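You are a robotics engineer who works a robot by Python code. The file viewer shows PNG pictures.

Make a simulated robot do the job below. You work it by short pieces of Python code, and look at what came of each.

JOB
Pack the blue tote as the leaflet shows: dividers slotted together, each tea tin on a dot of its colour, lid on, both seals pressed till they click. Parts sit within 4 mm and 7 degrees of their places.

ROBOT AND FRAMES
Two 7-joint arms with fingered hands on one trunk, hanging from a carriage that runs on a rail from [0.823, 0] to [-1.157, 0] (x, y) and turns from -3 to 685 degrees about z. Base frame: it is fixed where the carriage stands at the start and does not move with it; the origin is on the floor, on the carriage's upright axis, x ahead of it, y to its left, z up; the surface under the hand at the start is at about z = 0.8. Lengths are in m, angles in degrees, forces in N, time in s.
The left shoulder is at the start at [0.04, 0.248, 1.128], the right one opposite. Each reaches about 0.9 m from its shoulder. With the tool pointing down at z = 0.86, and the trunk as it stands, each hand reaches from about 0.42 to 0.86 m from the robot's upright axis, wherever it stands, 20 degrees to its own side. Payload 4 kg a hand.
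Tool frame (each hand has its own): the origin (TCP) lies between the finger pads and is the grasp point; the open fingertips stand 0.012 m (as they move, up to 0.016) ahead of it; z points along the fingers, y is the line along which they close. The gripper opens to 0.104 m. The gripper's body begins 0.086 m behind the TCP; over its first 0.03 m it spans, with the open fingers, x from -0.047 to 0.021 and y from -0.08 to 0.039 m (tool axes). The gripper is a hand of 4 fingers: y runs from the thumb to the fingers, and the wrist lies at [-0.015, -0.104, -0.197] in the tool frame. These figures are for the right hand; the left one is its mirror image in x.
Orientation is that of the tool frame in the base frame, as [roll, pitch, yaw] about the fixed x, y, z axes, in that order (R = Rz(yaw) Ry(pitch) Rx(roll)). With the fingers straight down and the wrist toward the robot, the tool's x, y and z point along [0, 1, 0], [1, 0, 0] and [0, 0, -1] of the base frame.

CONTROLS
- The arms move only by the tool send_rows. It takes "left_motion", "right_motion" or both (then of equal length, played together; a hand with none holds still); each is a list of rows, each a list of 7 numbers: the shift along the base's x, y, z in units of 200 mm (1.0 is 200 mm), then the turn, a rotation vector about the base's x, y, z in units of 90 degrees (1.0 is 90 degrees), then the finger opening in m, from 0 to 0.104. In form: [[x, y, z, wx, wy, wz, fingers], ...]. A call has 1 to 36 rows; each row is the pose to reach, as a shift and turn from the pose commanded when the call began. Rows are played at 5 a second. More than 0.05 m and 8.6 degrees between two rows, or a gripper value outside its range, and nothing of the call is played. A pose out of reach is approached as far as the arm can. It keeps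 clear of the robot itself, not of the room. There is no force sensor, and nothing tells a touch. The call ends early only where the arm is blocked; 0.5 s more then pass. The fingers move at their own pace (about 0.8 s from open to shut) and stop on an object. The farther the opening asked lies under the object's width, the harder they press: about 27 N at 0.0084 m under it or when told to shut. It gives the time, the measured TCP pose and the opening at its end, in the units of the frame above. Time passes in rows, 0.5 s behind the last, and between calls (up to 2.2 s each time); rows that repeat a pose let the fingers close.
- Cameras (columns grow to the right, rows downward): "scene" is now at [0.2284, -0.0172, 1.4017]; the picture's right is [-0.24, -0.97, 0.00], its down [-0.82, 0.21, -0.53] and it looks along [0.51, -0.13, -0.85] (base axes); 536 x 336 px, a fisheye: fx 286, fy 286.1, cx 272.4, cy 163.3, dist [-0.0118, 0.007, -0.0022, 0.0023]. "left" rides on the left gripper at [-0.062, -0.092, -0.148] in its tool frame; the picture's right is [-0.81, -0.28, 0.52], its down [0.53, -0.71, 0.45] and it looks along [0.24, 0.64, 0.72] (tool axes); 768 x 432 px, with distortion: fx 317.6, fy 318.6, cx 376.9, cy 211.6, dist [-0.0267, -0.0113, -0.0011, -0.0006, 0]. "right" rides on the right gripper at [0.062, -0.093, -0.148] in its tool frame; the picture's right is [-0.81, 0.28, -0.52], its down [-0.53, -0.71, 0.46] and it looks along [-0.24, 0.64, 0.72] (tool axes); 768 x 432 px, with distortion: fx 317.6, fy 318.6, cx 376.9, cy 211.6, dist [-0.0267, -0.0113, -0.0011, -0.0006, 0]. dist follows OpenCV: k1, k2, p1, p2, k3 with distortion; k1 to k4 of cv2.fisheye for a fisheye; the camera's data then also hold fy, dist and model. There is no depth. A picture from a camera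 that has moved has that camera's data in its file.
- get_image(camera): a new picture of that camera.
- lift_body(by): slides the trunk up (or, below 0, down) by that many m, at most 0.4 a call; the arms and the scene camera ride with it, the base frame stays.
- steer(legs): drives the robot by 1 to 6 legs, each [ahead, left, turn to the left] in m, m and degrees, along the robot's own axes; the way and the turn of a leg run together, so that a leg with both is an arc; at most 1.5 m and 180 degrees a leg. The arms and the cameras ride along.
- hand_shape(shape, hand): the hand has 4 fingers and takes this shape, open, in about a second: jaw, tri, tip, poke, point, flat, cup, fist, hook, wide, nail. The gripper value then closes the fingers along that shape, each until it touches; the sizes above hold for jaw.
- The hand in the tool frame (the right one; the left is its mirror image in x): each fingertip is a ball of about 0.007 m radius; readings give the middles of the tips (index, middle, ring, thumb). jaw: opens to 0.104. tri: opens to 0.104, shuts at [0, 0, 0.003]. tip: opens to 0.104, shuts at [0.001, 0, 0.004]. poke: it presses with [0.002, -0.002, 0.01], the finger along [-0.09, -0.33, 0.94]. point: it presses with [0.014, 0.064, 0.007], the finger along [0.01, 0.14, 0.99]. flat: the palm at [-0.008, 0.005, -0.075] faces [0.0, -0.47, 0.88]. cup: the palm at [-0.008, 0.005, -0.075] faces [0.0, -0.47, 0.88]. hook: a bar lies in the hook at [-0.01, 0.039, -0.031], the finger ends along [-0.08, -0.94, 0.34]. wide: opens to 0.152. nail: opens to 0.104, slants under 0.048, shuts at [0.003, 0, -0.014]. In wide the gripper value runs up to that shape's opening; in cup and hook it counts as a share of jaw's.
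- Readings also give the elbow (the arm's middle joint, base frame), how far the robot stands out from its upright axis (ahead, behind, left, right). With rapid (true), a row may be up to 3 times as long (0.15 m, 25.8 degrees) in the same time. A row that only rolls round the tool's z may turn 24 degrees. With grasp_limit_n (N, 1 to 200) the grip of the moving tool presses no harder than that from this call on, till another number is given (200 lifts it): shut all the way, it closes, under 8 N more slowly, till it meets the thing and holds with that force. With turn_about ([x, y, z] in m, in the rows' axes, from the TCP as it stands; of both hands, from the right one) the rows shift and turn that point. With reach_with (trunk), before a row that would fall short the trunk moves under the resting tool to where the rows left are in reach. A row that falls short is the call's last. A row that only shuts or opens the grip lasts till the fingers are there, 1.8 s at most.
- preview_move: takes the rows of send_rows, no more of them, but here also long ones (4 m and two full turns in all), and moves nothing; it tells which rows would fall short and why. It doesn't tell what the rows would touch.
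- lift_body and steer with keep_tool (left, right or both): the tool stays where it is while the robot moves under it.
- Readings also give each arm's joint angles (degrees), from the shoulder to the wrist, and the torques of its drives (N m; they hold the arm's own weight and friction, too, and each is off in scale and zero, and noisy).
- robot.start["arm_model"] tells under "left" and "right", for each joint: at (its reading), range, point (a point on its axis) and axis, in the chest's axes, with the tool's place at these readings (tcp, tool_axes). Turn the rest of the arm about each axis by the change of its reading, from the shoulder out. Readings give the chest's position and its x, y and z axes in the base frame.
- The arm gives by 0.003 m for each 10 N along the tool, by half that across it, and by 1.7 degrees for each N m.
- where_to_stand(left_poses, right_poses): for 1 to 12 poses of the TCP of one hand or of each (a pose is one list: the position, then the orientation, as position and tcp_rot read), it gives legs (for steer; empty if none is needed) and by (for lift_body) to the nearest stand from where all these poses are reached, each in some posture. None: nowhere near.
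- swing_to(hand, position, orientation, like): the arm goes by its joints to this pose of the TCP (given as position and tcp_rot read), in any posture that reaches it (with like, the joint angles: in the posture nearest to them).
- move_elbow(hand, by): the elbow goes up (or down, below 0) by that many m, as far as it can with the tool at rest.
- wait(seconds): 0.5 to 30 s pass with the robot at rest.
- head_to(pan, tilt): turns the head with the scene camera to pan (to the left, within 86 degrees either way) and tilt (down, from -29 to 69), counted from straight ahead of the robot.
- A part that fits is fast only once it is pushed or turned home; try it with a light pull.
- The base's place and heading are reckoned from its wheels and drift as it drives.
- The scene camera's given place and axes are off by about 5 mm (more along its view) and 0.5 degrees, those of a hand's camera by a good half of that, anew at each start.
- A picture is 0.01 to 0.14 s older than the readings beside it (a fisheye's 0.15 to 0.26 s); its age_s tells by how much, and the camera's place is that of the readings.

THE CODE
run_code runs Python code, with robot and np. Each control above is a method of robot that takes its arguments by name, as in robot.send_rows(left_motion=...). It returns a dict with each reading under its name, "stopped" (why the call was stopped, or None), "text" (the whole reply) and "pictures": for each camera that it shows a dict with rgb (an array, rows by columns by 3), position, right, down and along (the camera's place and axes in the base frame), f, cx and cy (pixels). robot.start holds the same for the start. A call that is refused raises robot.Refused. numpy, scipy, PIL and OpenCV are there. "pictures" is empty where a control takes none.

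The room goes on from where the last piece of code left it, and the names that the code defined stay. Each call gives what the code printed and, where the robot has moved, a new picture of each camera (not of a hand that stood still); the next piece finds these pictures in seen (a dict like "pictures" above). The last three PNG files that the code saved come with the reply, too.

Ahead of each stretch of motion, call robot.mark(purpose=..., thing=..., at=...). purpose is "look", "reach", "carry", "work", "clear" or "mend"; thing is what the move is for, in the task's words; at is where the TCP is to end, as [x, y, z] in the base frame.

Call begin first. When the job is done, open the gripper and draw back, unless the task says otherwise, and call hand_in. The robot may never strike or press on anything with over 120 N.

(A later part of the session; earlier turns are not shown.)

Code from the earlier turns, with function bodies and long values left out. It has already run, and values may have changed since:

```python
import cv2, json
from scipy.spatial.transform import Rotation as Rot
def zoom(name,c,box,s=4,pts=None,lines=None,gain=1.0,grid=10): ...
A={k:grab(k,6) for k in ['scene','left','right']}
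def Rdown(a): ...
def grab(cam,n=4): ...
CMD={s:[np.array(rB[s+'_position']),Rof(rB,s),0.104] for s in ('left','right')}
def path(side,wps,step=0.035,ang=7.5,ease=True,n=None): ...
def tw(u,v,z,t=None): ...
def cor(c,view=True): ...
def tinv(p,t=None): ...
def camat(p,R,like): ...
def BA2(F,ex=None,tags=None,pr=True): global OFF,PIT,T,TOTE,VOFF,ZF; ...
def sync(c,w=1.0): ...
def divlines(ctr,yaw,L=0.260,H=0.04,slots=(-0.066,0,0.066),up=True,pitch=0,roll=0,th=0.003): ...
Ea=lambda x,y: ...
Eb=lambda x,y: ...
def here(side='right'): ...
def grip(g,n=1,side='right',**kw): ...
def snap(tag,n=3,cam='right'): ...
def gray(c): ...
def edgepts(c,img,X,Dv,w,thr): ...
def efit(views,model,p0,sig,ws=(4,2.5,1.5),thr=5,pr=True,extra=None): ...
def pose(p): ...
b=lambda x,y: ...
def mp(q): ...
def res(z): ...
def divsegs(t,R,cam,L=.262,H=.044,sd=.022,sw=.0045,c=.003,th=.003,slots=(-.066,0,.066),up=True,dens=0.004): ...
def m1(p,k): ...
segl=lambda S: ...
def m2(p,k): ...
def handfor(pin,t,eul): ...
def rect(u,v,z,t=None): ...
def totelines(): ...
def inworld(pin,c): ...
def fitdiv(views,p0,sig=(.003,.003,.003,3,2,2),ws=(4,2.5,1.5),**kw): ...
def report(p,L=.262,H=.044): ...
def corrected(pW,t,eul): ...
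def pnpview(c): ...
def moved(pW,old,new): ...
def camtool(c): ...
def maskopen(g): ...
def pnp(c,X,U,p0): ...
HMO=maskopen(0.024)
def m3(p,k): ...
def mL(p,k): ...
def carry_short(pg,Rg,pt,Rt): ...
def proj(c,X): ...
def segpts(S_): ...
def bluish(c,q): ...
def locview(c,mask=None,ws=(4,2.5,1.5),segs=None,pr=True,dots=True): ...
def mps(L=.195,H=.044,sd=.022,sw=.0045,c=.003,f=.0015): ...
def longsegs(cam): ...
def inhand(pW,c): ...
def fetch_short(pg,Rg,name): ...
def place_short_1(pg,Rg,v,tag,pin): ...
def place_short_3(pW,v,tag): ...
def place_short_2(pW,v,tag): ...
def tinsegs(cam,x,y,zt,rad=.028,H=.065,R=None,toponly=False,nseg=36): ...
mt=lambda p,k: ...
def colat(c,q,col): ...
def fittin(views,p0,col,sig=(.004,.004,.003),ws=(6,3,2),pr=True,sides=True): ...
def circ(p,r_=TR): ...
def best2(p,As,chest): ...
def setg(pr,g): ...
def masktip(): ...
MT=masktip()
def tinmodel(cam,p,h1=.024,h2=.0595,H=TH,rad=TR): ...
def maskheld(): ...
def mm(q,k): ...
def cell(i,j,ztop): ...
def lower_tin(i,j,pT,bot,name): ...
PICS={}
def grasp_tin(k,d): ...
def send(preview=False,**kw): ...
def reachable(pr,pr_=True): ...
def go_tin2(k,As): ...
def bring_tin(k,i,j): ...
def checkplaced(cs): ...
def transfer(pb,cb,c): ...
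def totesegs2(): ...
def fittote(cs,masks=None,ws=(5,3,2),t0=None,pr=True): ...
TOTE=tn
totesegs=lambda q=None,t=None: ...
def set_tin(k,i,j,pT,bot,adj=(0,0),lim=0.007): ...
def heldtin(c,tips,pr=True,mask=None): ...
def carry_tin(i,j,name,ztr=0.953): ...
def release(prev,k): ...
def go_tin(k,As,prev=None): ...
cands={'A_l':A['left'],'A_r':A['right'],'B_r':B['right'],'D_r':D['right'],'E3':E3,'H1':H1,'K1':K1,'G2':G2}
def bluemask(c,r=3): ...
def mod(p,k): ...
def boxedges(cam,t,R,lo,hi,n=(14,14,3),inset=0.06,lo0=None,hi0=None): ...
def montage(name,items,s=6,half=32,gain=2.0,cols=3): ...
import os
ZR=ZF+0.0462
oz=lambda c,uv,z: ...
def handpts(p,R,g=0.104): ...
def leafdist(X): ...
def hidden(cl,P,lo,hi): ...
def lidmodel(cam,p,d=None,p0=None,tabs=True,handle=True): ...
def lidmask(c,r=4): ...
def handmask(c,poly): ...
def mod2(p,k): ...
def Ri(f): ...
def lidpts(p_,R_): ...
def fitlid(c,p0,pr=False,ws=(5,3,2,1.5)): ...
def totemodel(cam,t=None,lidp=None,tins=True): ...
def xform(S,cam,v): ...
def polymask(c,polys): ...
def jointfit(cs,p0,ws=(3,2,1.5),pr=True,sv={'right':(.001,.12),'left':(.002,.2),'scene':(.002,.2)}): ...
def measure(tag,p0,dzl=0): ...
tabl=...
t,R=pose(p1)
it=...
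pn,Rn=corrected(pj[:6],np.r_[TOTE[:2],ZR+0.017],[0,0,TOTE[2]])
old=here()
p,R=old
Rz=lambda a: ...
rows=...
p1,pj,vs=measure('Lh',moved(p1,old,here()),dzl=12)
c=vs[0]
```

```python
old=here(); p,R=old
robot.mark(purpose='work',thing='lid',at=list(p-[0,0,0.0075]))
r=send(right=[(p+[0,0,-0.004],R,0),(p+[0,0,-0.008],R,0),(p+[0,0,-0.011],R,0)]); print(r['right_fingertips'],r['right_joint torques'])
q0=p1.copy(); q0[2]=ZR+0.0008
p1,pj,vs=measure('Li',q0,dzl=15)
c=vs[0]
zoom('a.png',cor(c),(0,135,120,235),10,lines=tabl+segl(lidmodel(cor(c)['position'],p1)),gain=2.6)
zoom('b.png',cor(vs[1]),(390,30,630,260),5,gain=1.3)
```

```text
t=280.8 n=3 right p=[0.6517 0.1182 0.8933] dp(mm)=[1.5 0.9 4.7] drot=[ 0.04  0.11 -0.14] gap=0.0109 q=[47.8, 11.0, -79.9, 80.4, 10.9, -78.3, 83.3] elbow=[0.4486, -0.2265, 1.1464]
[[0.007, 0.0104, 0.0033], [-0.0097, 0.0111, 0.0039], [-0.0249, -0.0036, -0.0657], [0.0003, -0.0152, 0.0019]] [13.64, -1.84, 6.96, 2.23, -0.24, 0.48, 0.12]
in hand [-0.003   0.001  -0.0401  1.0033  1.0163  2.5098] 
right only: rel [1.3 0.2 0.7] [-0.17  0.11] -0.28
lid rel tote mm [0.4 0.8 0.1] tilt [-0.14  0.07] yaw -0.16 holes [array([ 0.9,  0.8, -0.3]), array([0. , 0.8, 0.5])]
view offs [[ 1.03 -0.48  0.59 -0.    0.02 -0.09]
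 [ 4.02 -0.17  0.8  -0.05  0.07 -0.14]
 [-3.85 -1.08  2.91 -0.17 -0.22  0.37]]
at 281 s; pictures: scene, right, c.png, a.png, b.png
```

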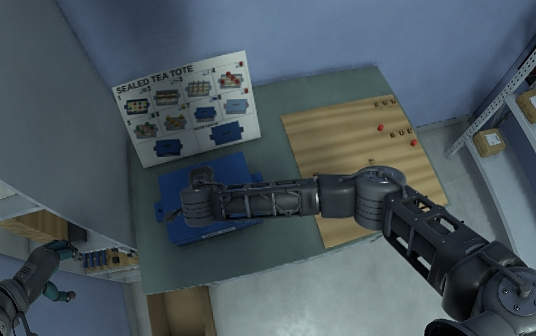

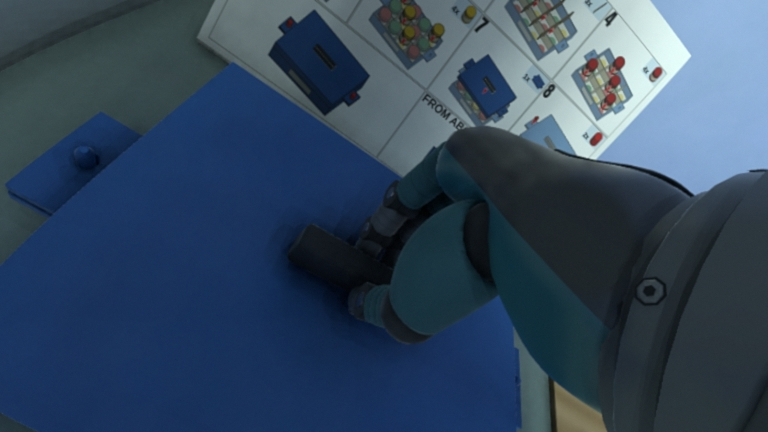

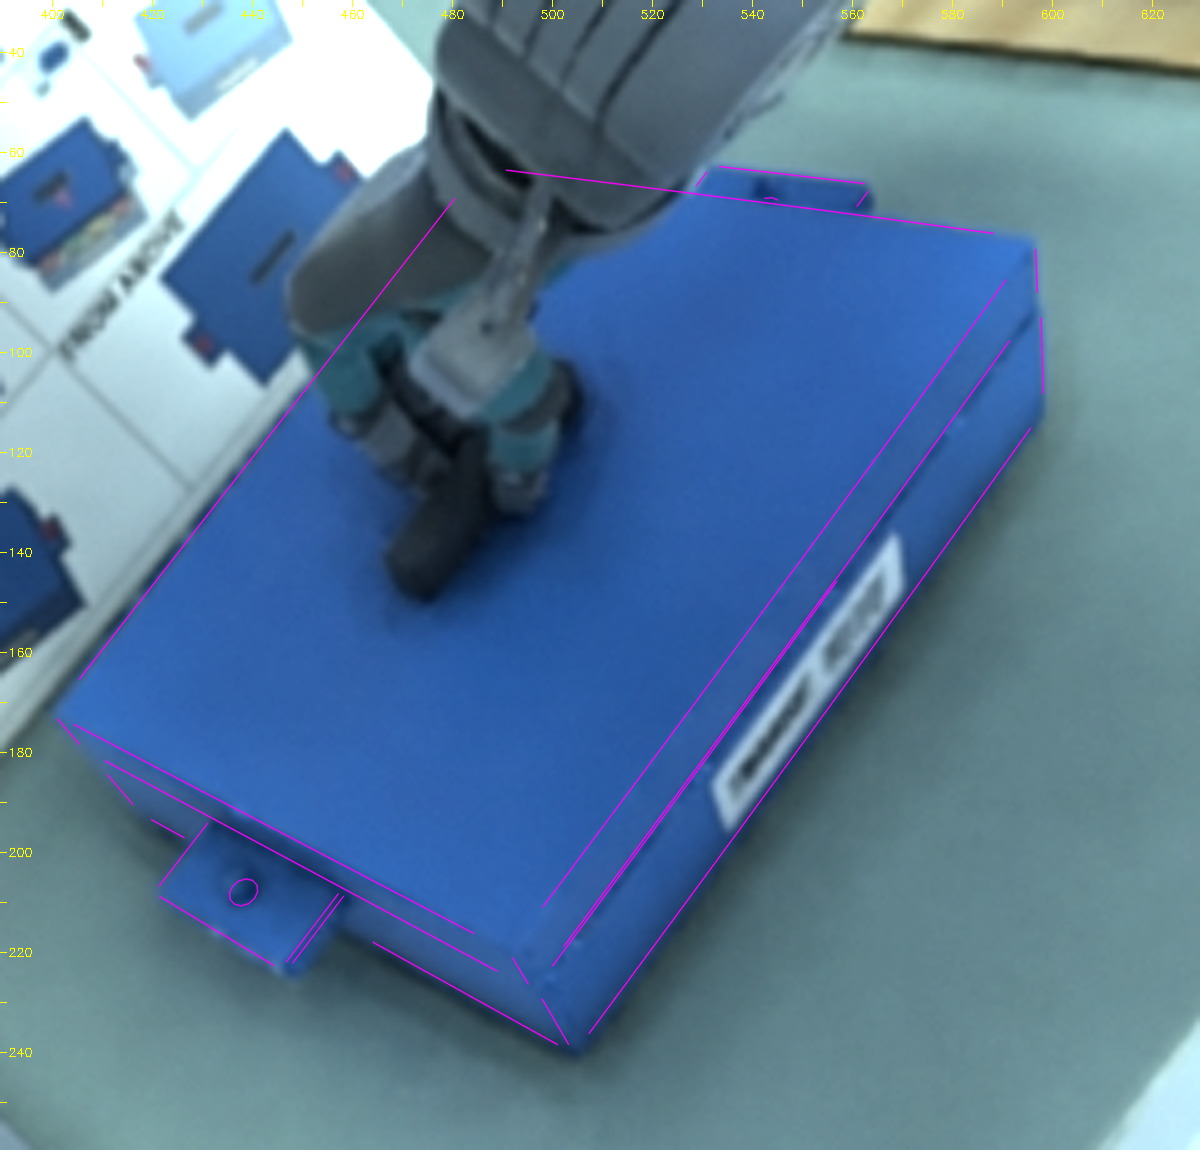

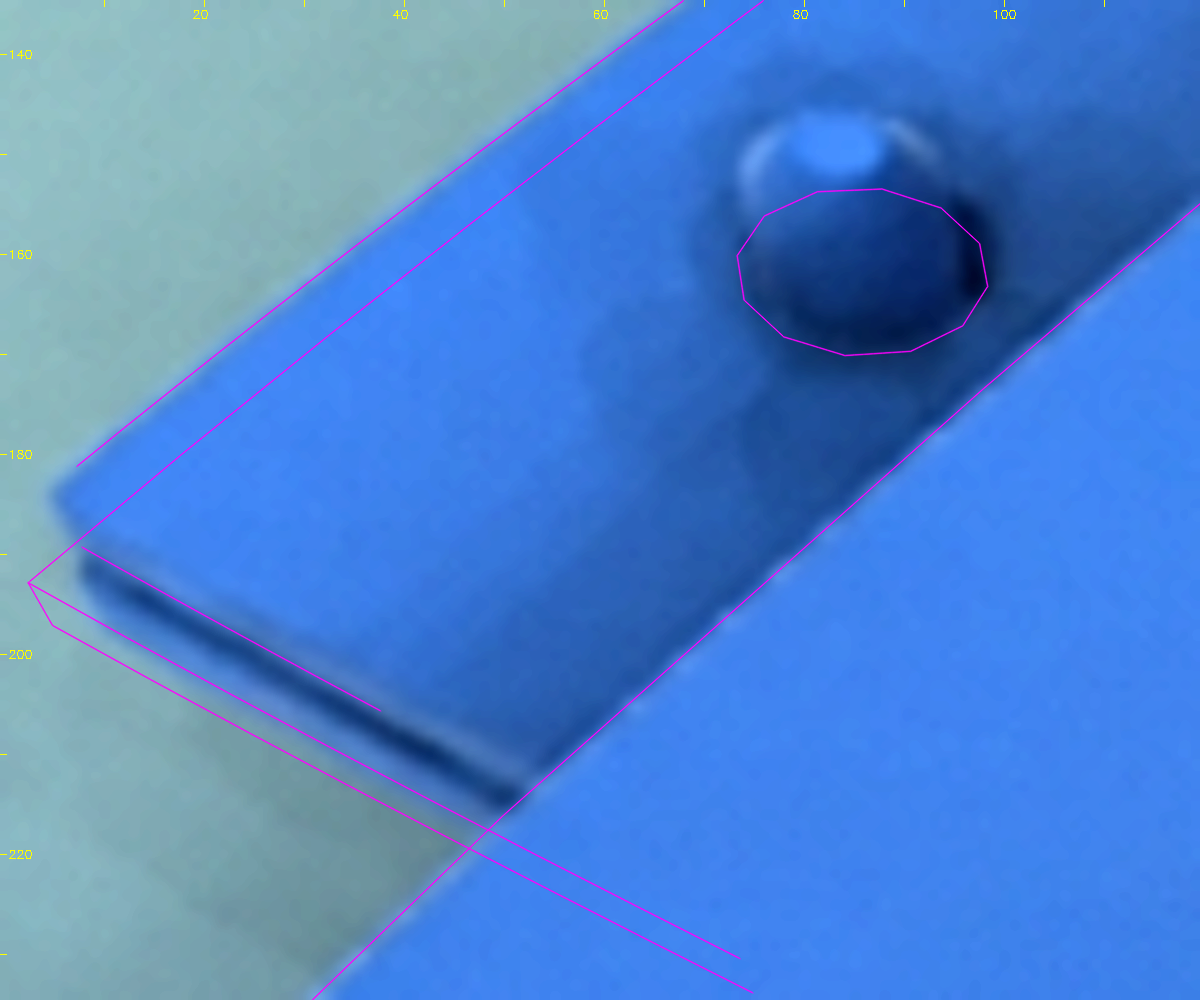

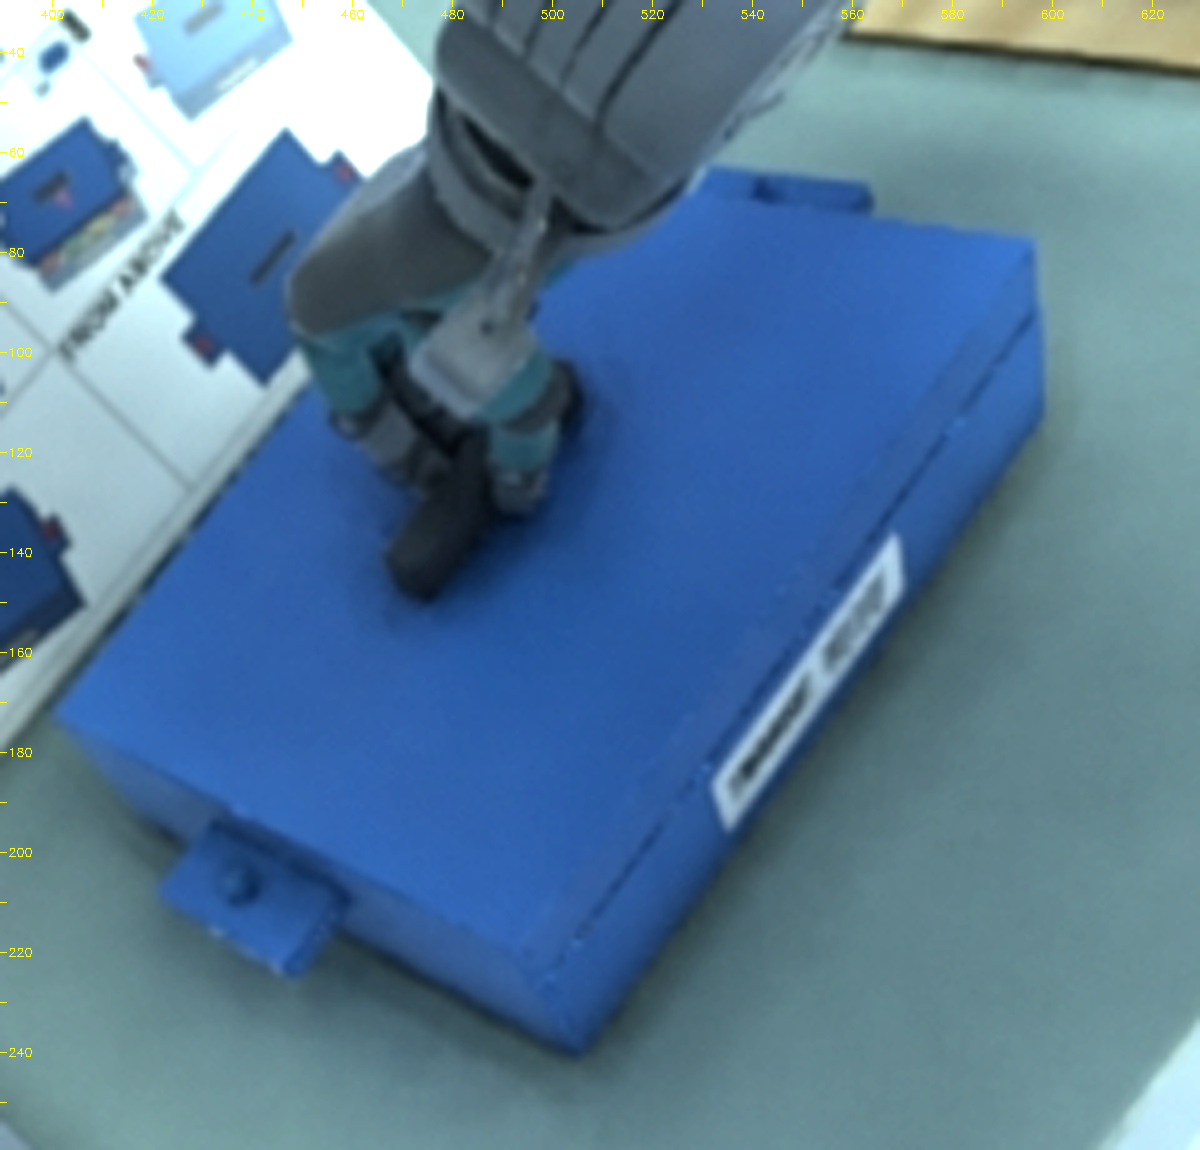

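```python
cands.update(PICS); cands['A_s']=A['scene']; cands['now_s']=vs[2]; cands['now_l']=vs[1]
for nm in dir():
    o=globals()[nm]
    if isinstance(o,dict) and 'rgb' in o and 'name' in o and not any(o is v for v in cands.values()) and nm not in('c','o','l','s'): cands['g_'+nm]=o
def redblobs(c):
    im=np.asarray(c['rgb']).astype(float); m=(im[...,0]>1.9*im[...,1])&(im[...,0]>1.9*im[...,2])&(im[...,0]>35)
    n,lab,st,cen=cv2.connectedComponentsWithStats(m.astype(np.uint8)); return st[1:],cen[1:]
SE0=[np.array([0.757,-0.506,0.818]),np.array([0.665,-0.606,0.818])]
found={0:[],1:[]}
for k,c in cands.items():
    cc=cor(c); st,cen=redblobs(c)
    for i,P in enumerate(SE0):
        d_=P-cc['position']
        if d_@cc['along']<0.05 or len(cen)==0: continue
        uv=proj(cc,P[None])[0]; j=np.argmin(np.linalg.norm(cen-uv,axis=1))
        if np.linalg.norm(cen[j]-uv)<12 and st[j,4]>8: found[i].append((k,cen[j])); print(i,k,np.round(cc['position'],3),round(np.linalg.norm(d_),3),np.round(cen[j],1),st[j,2:])
```

```text
1 B_r [ 0.512 -0.291  1.26 ] 0.564 [426.3 418.1] [ 17  13 187]
1 D_r [ 0.552 -0.276  1.076] 0.434 [530.6 404.1] [ 24  18 371]
1 E3 [ 0.56  -0.275  1.069] 0.429 [533.2 410.2] [ 25  19 391]
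1 H1 [ 0.507 -0.291  1.025] 0.409 [568.6 424.8] [ 29  15 360]
0 K1 [ 0.843 -0.437  0.975] 0.192 [388.4 385.6] [  44   39 1286]
1 K1 [ 0.843 -0.437  0.975] 0.292 [509.9 332.6] [ 17  21 222]
0 R2a [ 0.36  -0.3    1.051] 0.504 [597.3 424.8] [ 17  14 188]
1 R3a [ 0.358 -0.47   1.052] 0.409 [540.9 402.4] [ 27  19 435]
1 R4a [ 0.434 -0.542  1.049] 0.333 [467.5 360.4] [ 28  21 485]
1 G1a [ 0.437 -0.267  1.052] 0.471 [586. 430.] [22  3 63]
0 G4a [ 0.51  -0.491  1.051] 0.34 [156.6  68.7] [ 25  33 674]
1 G4a [ 0.51  -0.491  1.051] 0.303 [294.2 163.9] [ 24  27 456]
0 G3a [ 0.431 -0.493  1.052] 0.401 [152.  11.] [ 21  25 472]
1 G3a [ 0.431 -0.493  1.052] 0.35 [275.8  98.6] [ 22  26 410]
0 Y4a [ 0.416 -0.424  1.053] 0.422 [281.8  42.6] [ 19  24 323]
1 Y4a [ 0.416 -0.424  1.053] 0.388 [369.2 125.2] [ 20  21 271]
0 La [ 0.857 -0.192  1.051] 0.404 [501.7 314.3] [ 13  15 131]
0 A_s [ 0.223 -0.021  1.403] 0.928 [380.7  85.3] [ 6  8 35]
1 A_s [ 0.223 -0.021  1.403] 0.938 [419.6 102.3] [ 6  8 34]
0 now_s [0.335 0.007 1.629] 1.049 [380.  127.3] [ 5  6 23]
1 now_s [0.335 0.007 1.629] 1.069 [413.2 142.4] [ 5  6 22]
1 g_I1 [ 0.842 -0.518  1.025] 0.287 [449.5 425.1] [ 33  15 385]
1 g_N0 [ 0.436 -0.543  1.03 ] 0.319 [482.8 357.6] [ 30  23 560]
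1 g_N1 [ 0.435 -0.543  1.012] 0.308 [498.6 355.2] [ 32  24 614]
0 g_Qs [0.335 0.007 1.63 ] 1.05 [379.8 127.5] [ 5  6 23]
1 g_Qs [0.335 0.007 1.63 ] 1.07 [413.1 142.5] [ 5  6 21]
0 g_S [0.335 0.007 1.527] 0.972 [389.4 110.4] [ 6  7 29]
1 g_S [0.335 0.007 1.527] 0.994 [425.3 127.1] [ 6  7 27]
0 g_cs2 [0.335 0.007 1.629] 1.049 [380.  127.3] [ 5  6 22]
1 g_cs2 [0.335 0.007 1.629] 1.069 [413.2 142.4] [ 5  6 22]
0 g_sc [ 0.218 -0.024  1.404] 0.931 [380.7  85.3] [ 6  8 35]
1 g_sc [ 0.218 -0.024  1.404] 0.939 [419.6 102.3] [ 6  8 34]
at 281 s; pictures: none, as the robot has not moved
```

```python
def uvP(k,i): 
    return oz(cor(cands[k]),dict(found[i])[k],0.818)
it=[(cor(cands[k]),uvP(k,i),None) for k,i in (('K1',0),('G4a',0),('Y4a',0),('G4a',1),('g_N1',1),('R4a',1))]
montage('a.png',it,s=7,half=30,gain=1.3); os.remove('_t.png')
for i in (0,1):
    print(np.round([uvP(k,i) for k,_ in found[i]],4))
# leaflet step 8 from the best views
best=[]
P8=None
for k,c in cands.items():
    if c['name']!='right': continue
    cc=cor(c); P=np.array([0.87,-0.03,0.92]); d_=P-cc['position']
    if d_@cc['along']<0.05: continue
    uv=proj(cc,P[None])[0]
    if 30<uv[0]<740 and 30<uv[1]<400 and not MT[int(uv[1]),int(uv[0])]: best.append((round(np.linalg.norm(d_),3),k,np.round(uv)))
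print(sorted(best,key=lambda x:x[0])[:12])
```

```text
[[ 0.757  -0.5064  0.818 ]
 [ 0.7511 -0.5017  0.818 ]
 [ 0.7588 -0.5059  0.818 ]
 [ 0.756  -0.5058  0.818 ]
 [ 0.7593 -0.5068  0.818 ]
 [ 0.7614 -0.497   0.818 ]
 [ 0.7597 -0.5064  0.818 ]
 [ 0.7604 -0.5066  0.818 ]
 [ 0.7601 -0.5053  0.818 ]
 [ 0.7594 -0.5063  0.818 ]
 [ 0.7598 -0.5063  0.818 ]
 [ 0.7417 -0.5018  0.818 ]]
[[ 0.6689 -0.6091  0.818 ]
 [ 0.668  -0.6105  0.818 ]
 [ 0.6679 -0.6101  0.818 ]
 [ 0.6714 -0.6066  0.818 ]
 [ 0.6759 -0.599   0.818 ]
 [ 0.6689 -0.6084  0.818 ]
 [ 0.6682 -0.6079  0.818 ]
 [ 0.6742 -0.6063  0.818 ]
 [ 0.6685 -0.6079  0.818 ]
 [ 0.669  -0.6076  0.818 ]
 [ 0.6693 -0.6089  0.818 ]
 [ 0.6687 -0.6076  0.818 ]
 [ 0.6703 -0.6086  0.818 ]
 [ 0.6659 -0.6128  0.818 ]
 [ 0.6687 -0.6094  0.818 ]
 [ 0.6686 -0.6081  0.818 ]
 [ 0.6702 -0.608   0.818 ]
 [ 0.6688 -0.6084  0.818 ]
 [ 0.6699 -0.6081  0.818 ]
 [ 0.6519 -0.6021  0.818 ]]
[(np.float64(0.559), 'B_r', array([223.,  49.])), (np.float64(0.592), 'R2a', array([525.,  64.]))]
at 281 s; pictures: a.png
```

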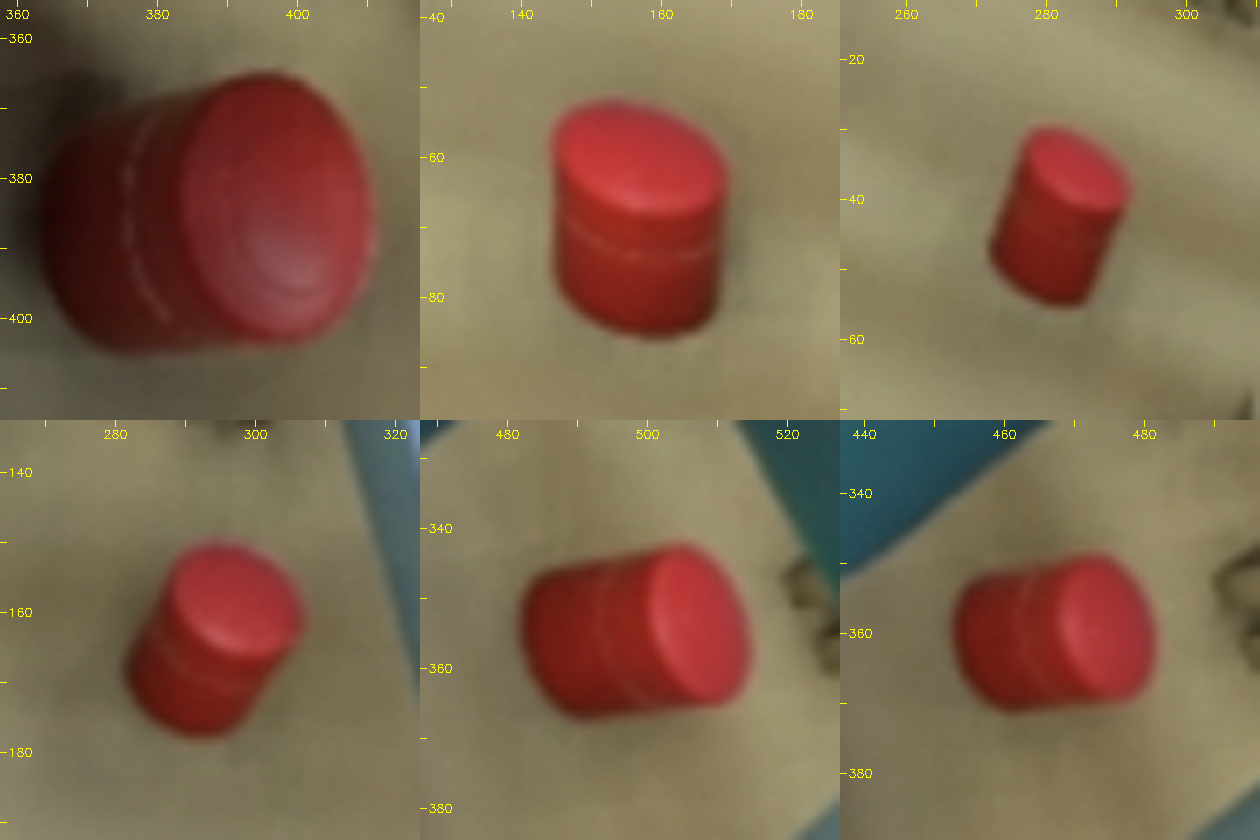

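```python
SD=dict(r=0.0095,h=0.022)
def sealmodel(cam,p,r=None,h=None,N=16,inner=True):
    """p: base centre xyz, tilt about x,y (deg)"""
    r=SD['r'] if r is None else r; h=SD['h'] if h is None else h
    R=Rot.from_euler('xy',p[3:5],degrees=True).as_matrix(); t=np.array(p[:3]); cl=R.T@(cam-t)
    a0=np.arctan2(cl[1],cl[0]); da=np.arccos(r/np.hypot(cl[0],cl[1]))
    P=lambda a,z,rr=r:t+R@np.array([rr*np.cos(a),rr*np.sin(a),z])
    S=[]
    def arc(a1,a2,z,n):
        an=np.linspace(a1,a2,n+1); rr=r/np.cos((a2-a1)/n/2)
        return [(P(an[i],z,rr),P(an[i+1],z,rr),1) for i in range(n)]
    S+=arc(a0+da,a0+2*np.pi-da,h,N)+arc(a0-da,a0+da,0,N-2)
    if inner: S+=arc(a0-da*.8,a0+da*.8,h,N-6)
    for s in(-1,1): S.append((P(a0+s*da,.1*h),P(a0+s*da,.9*h),8))
    return S
def redmask(c,r=3,k=1.6):
    im=np.asarray(c['rgb']).astype(float); m=(im[...,0]>k*im[...,1])&(im[...,0]>k*im[...,2])&(im[...,0]>22)
    m=cv2.morphologyEx(m.astype(np.uint8),cv2.MORPH_OPEN,np.ones((2,2),np.uint8))
    return ~(cv2.dilate(m,np.ones((2*r+1,2*r+1),np.uint8))>0)
SEAL={}
for i,ks,P in ((0,('K1','G4a','G3a','Y4a'),(0.758,-0.506)),(1,('G4a','G3a','Y4a','g_N1','R4a','R3a','D_r'),(0.669,-0.608))):
    V=[]
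    for k in ks:
        c=dict(cands[k]); c['mask']=redmask(c); V.append((cor(c),c))
    def m_(p,k): return sealmodel(V[k][0]['position'],np.r_[p[:3]+p[5+3*k:8+3*k],0,0],p[3],p[4])
    ps=efitq(V,m_,np.r_[P,0.8085,0.0095,0.022,np.zeros(3*len(V))],np.r_[.004,.004,.001,.002,.003,[.001]*(3*len(V))],ws=(4,3,2,1.5),thr=3)
    SEAL[i]=ps[:5]
    montage('ab'[i]+'.png',[(V[k][0],ps[:3]+[0,0,.011],segl(m_(ps,k))) for k in range(3)],s=7,half=30,gain=1.3)
os.remove('_t.png')
```

```text
fit n [56, 56, 35, 56] of [56, 56, 56, 56] med res px 0.13 
 p [ 0.7583 -0.5059  0.8084  0.0087  0.0197  0.0002  0.0004  0.0003 -0.0002 -0.     -0.0004 -0.0001  0.0003  0.      0.0001 -0.0006 -0.    ] 
 sd [0.0007 0.0005 0.0006 0.     0.0002 0.0009 0.0005 0.0007 0.0008 0.0005 0.0007 0.0008 0.0005 0.0007 0.0008 0.0005 0.0007]
fit n [56, 56, 56, 56, 56, 56, 56] of [56, 56, 56, 56, 56, 56, 56] med res px 0.1 
 p [ 0.6674 -0.6075  0.8089  0.0086  0.0197  0.0003  0.0003 -0.0001  0.0003  0.0005 -0.      0.0002 -0.0002  0.0002 -0.0006  0.      0.0003 -0.0005  0.
 -0.      0.0001 -0.     -0.0001  0.0002 -0.0006  0.0002] 
 sd [0.0008 0.0006 0.0007 0.     0.0001 0.0006 0.0005 0.0007 0.0007 0.0005 0.0007 0.0007 0.0006 0.0006 0.0007 0.0005 0.0006 0.0007 0.0005 0.0007 0.0008 0.0005
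 0.0006 0.0006 0.0008 0.0006]
at 281 s; pictures: a.png, b.png
```

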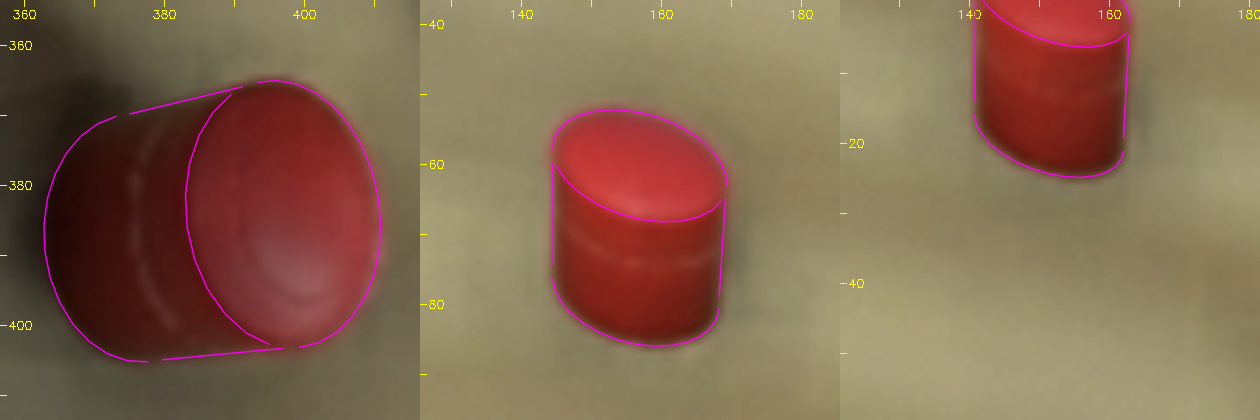

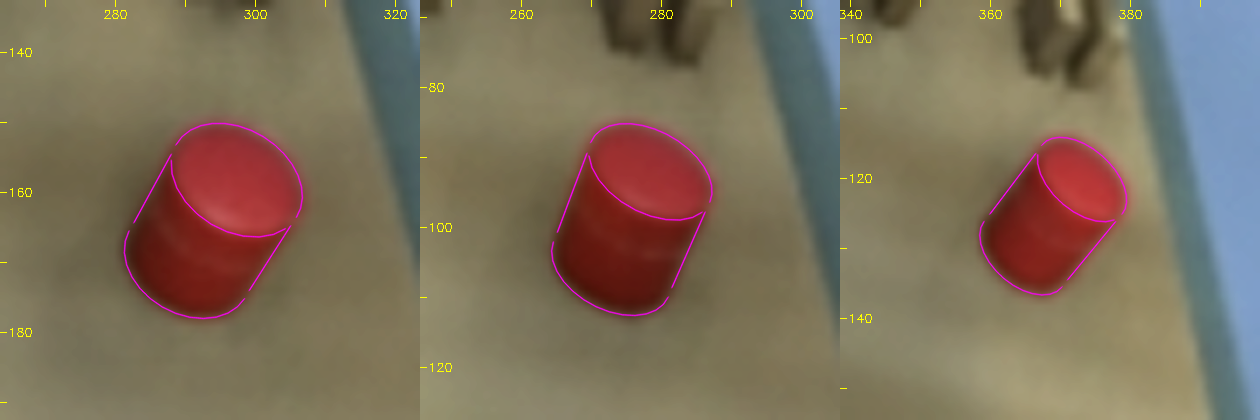

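```python
SD.update(r=0.00865,h=0.0197)
pLid=pj[:6].copy()
p,R=here(); GS=0.036
robot.mark(purpose='clear',thing='lid',at=list(p+[0,0,0.04]))
AS=-30
S0=SEAL[0][:3].copy(); hov=np.r_[S0[:2],0.868]
rows0=[(p+[0,0,0.0052],R,0),(p+[0,0,0.0055],R,GS),(p+[0,0,0.014],R,GS),(p+[0,0,0.035],R,GS)]
save=list(CMD['right']); CMD['right']=[rows0[-1][0],R,GS]
rows1=path('right',[(p+[0.003,-0.05,0.056],R,GS),([0.70,-0.25,0.935],Rdown(-17),GS),(hov+[-0.006,0.03,0.015],Rdown(AS),GS),(hov,Rdown(AS),GS,0.02)],step=0.043)
CMD['right']=save
print(len(rows1),reachable(rows0+rows1+[(np.r_[S0[:2],0.826],Rdown(AS),GS)]))
r=send(right=rows0)
cR=snap('Lj',3); PICS['Lj']=cR; cR['mask']=lidmask(cR)|HMO|MT
pr_=efitq([(cor(cR),cR)],lambda q,k:lidmodel(cor(cR)['position'],q,None,pLid),pLid,[.002,.002,.002,.5,.5,1],ws=(5,3,2,1.5),thr=3)
print(np.round(tinv(pr_[:3])*1000-[0,0,ZR*1000],1),pr_[5]-TOTE[2])
zoom('a.png',cor(cR),(0,60,560,432),2,lines=segl(lidmodel(cor(cR)['position'],pr_)),gain=1.8)
```

```text
17 True
t=283.0 n=4 right p=[0.6519 0.1171 0.9235] dp(mm)=[ 1.7 -0.2 -0.1] drot=[-0.06  0.21 -0.24] gap=0.0375 q=[49.8, 12.2, -79.1, 84.6, 13.2, -82.0, 82.5] elbow=[0.4525, -0.234, 1.1548]
fit n [134] of [247] med res px 0.24 
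 p [ 0.6486  0.1175  0.8535 -0.1706 -0.1295  2.8029] 
 sd [0.0001 0.0001 0.0001 0.0506 0.0895 0.0444]
[ 0.3 -0.6  2.4] -0.14237078241695889
at 283 s; pictures: scene, right, a.png
```

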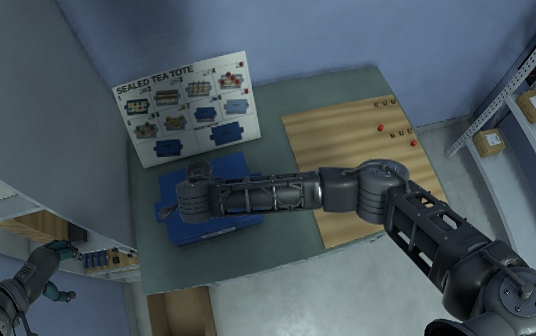

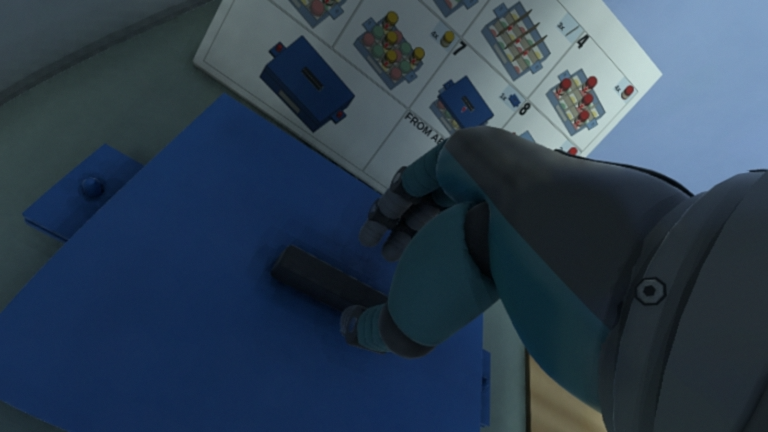

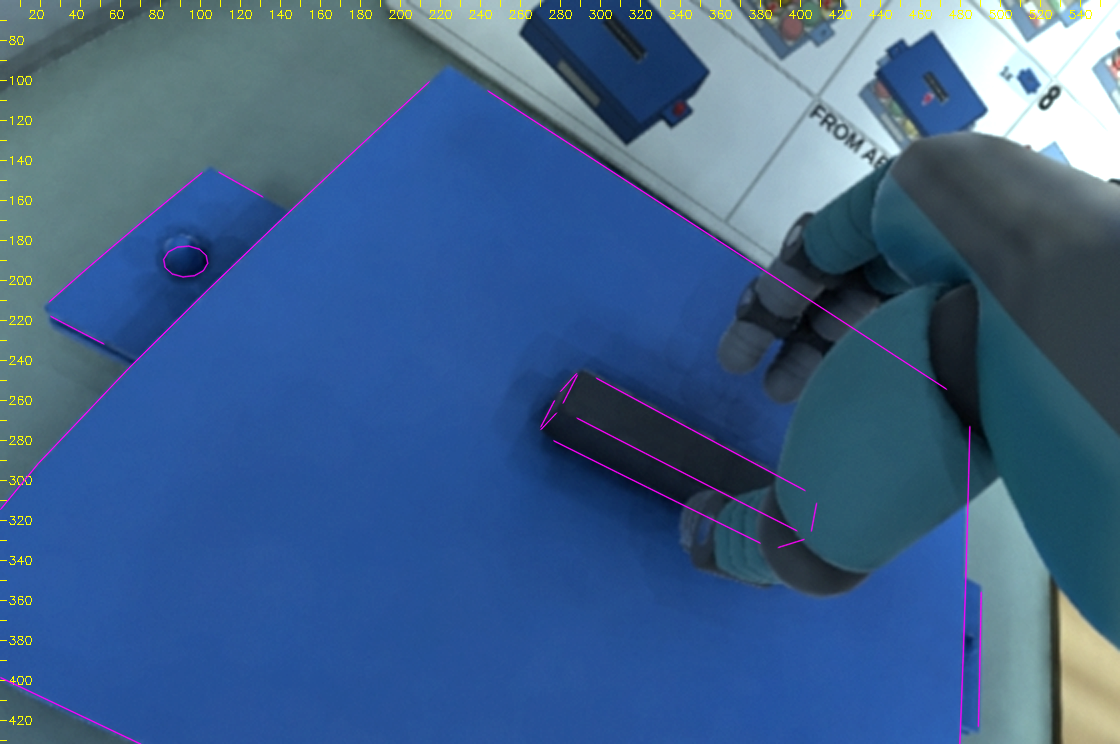

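```python
robot.mark(purpose='reach',thing='seal',at=[S0[0],S0[1],0.826])
assert reachable(rows1)
r=send(right=rows1); print(r['right_fingertips'])
c=snap('S0a',3); PICS['S0a']=c; c['mask']=redmask(c)
def fitseal(c,p0,sig=(.003,.003,.001,.01,.01),ws=(6,4,2.5,1.5),pr=True):
    return efitq([(cor(c),c)],lambda q,k:sealmodel(cor(c)['position'],q),p0,sig,ws=ws,thr=3,pr=pr)
ps=fitseal(c,np.r_[S0,0,0])
pt_,Rt_=camtool(c); print('seal base in tool',Rt_.T@(ps[:3]-pt_))
zoom('a.png',cor(c),(260,200,440,360),6,lines=segl(sealmodel(cor(c)['position'],ps)),gain=1.5)
l=grab('left',6); l['tag']='lidon_l'; s=grab('scene',6); s['tag']='lidon_s'; PICS['lidon_l']=l; PICS['lidon_s']=s
zoom('b.png',cor(l),(390,50,630,260),5,gain=1.3)
zoom('c.png',cor(s),(140,135,290,260),7,gain=1.8)
```

```text
t=287.4 n=17 right p=[ 0.7599 -0.506   0.8683] dp(mm)=[ 1.6 -0.1  0.3] drot=[ 0.11  0.4  -0.  ] gap=0.0375 q=[39.7, 66.0, -67.7, 69.4, 40.2, -38.6, 68.9] elbow=[0.362, -0.4972, 1.2462]
[[0.0086, 0.0253, 0.0037], [-0.0089, 0.0256, 0.0034], [-0.0252, -0.0073, -0.0558], [-0.0005, -0.0262, 0.0031]]
fit n [56] of [56] med res px 0.22 
 p [ 0.7597 -0.5062  0.8089  0.0003 -0.0001] 
 sd [0.0002 0.0004 0.0007 0.01   0.01  ]
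seal base in tool [0.0007 0.0014 0.0604]
at 287 s; pictures: scene, right, a.png, b.png, c.png
```

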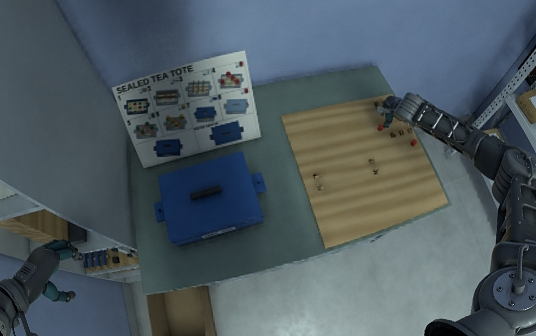

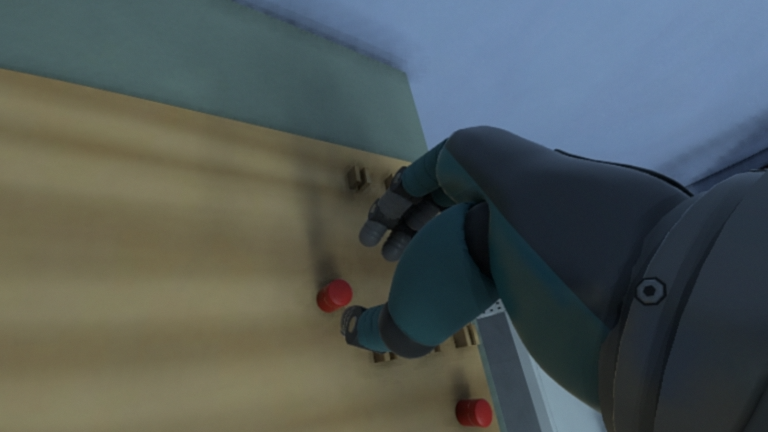

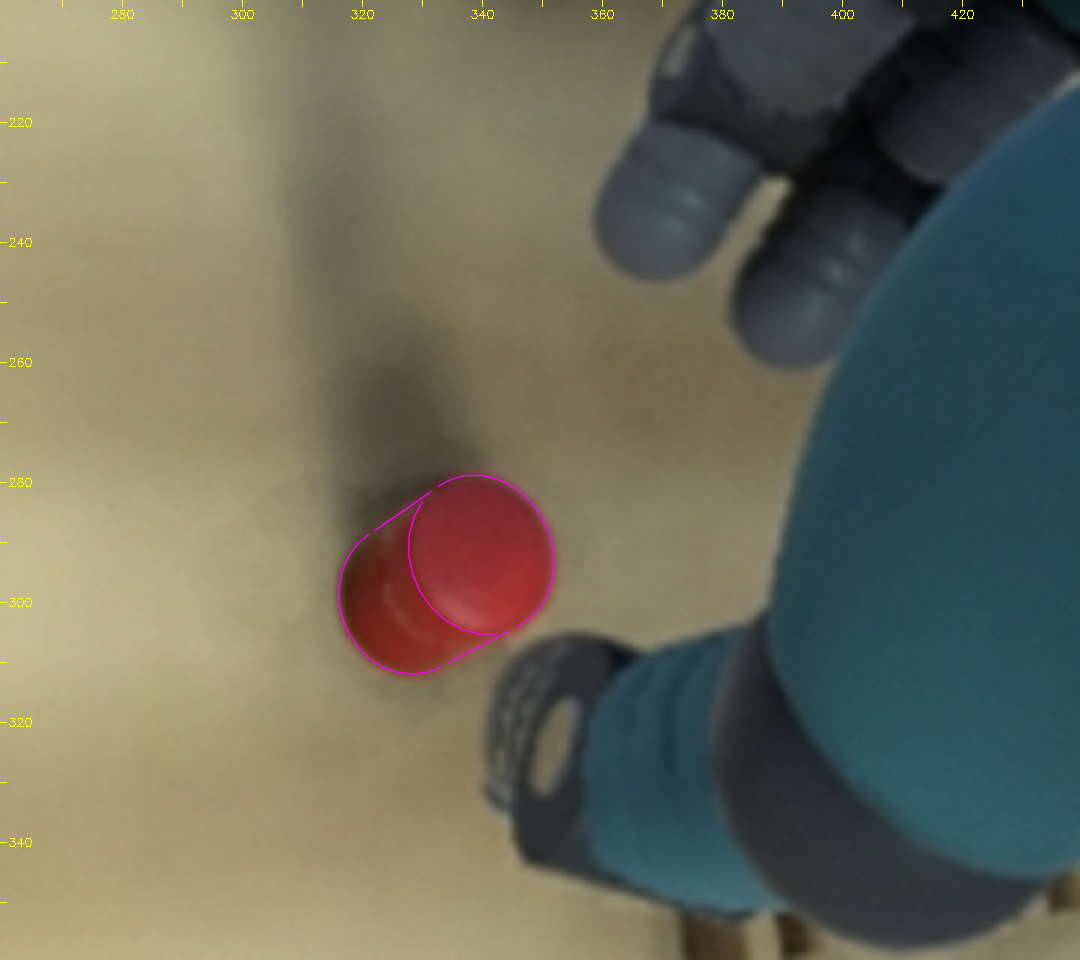

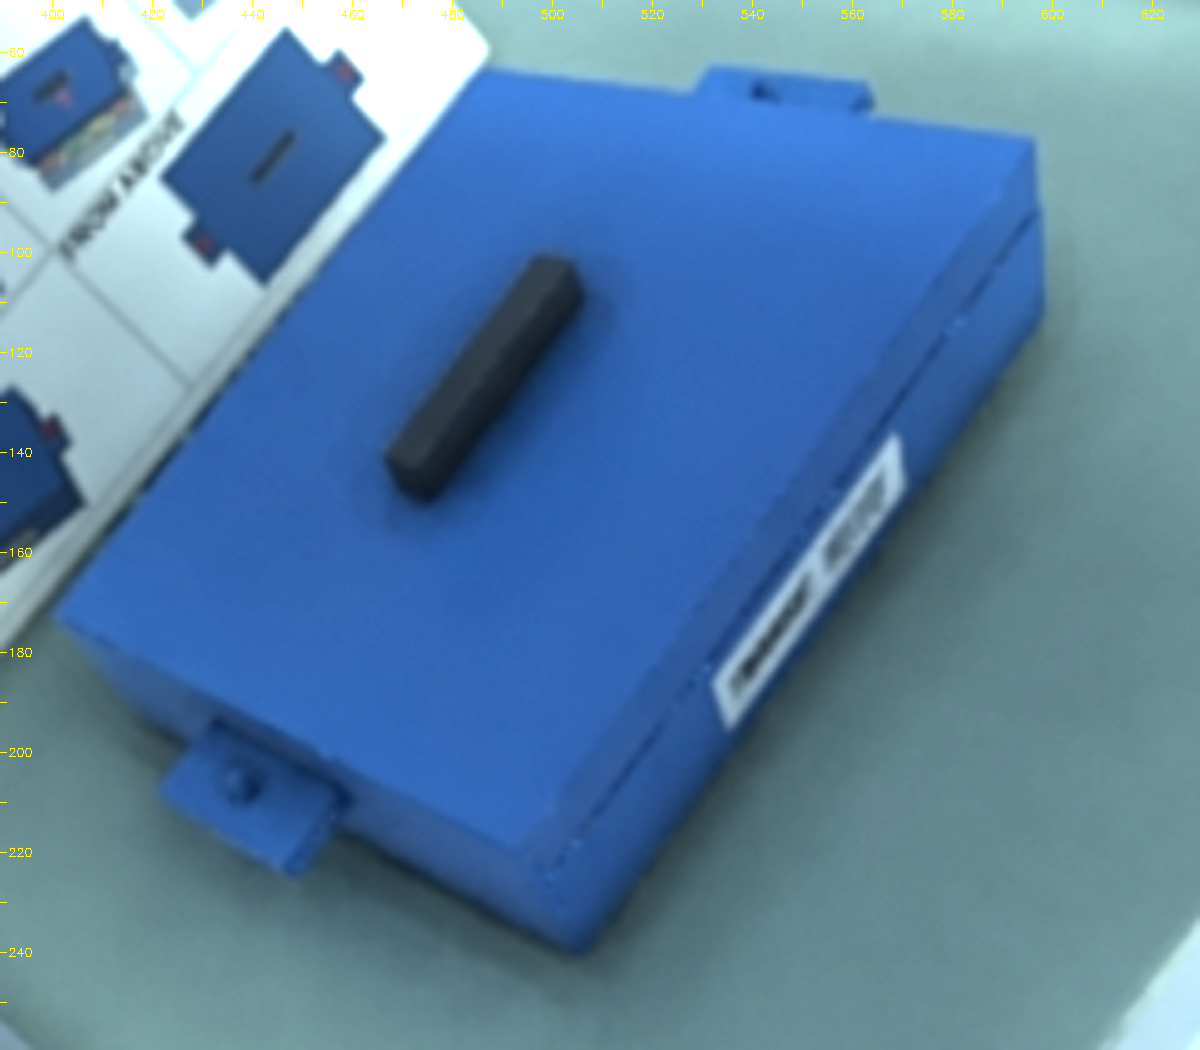

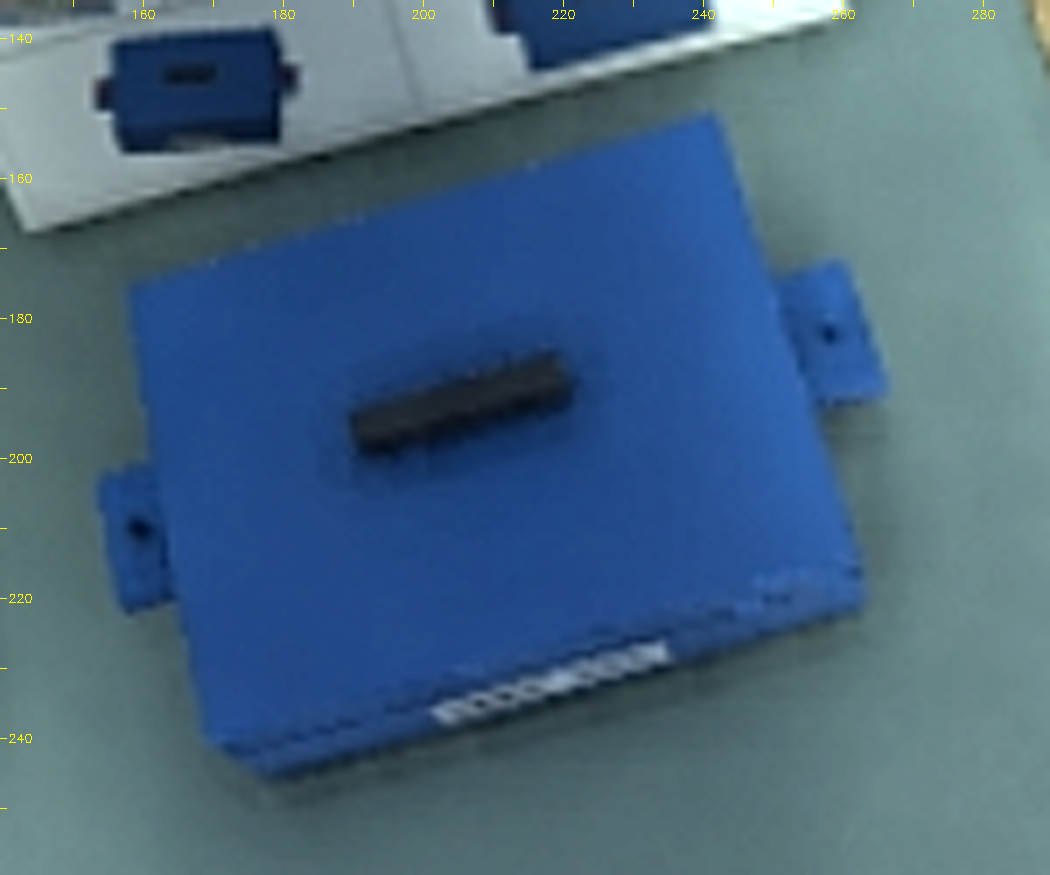

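```python
def downto(tag,c,ps,want=(-0.0003,0.001,0.0172),bias=(0,0,0)):
    p,R=here(); pt_,Rt_=camtool(c); d_=ps[:3]-Rt_@np.array(want)-pt_+np.array(bias); tgt=p+d_; print('move',np.round(d_*1000,1))
    g=CMD['right'][2]
    rows=path('right',[(np.r_[tgt[:2],p[2]-0.012],R,g,0.012),(tgt+[0,0,.008],R,g,0.018),(tgt,R,g,0.008)])
    assert reachable(rows)
    r=send(right=rows)
    c2=snap(tag,3); PICS[tag]=c2; c2['mask']=redmask(c2); p2=fitseal(c2,ps,sig=(.002,.002,.001,.01,.01),pr=False)
    pt_,Rt_=camtool(c2); print('seal base in tool',np.round(Rt_.T@(p2[:3]-pt_)*1000,1),r['right_fingertips'])
    zoom('a.png',cor(c2),(280,190,440,360),6,lines=segl(sealmodel(cor(c2)['position'],p2)),gain=1.5)
    return c2,p2
c,ps=downto('S0b',c,ps,bias=(0.0005,0,0))
```

```text
move [  1.1   0.7 -43.2]
t=288.8 n=5 right p=[ 0.7592 -0.5033  0.8225] dp(mm)=[-0.3  1.9 -2.3] drot=[ 0.11  0.4  -0.  ] gap=0.0375 q=[37.8, 59.9, -67.9, 60.7, 38.0, -34.2, 69.1] elbow=[0.3696, -0.479, 1.218]
seal base in tool [-1.1  0.8 14.8] [[0.0086, 0.0253, 0.0037], [-0.0089, 0.0256, 0.0034], [-0.0252, -0.0073, -0.0558], [-0.0005, -0.0262, 0.0031]]
at 289 s; pictures: scene, right, a.png
```

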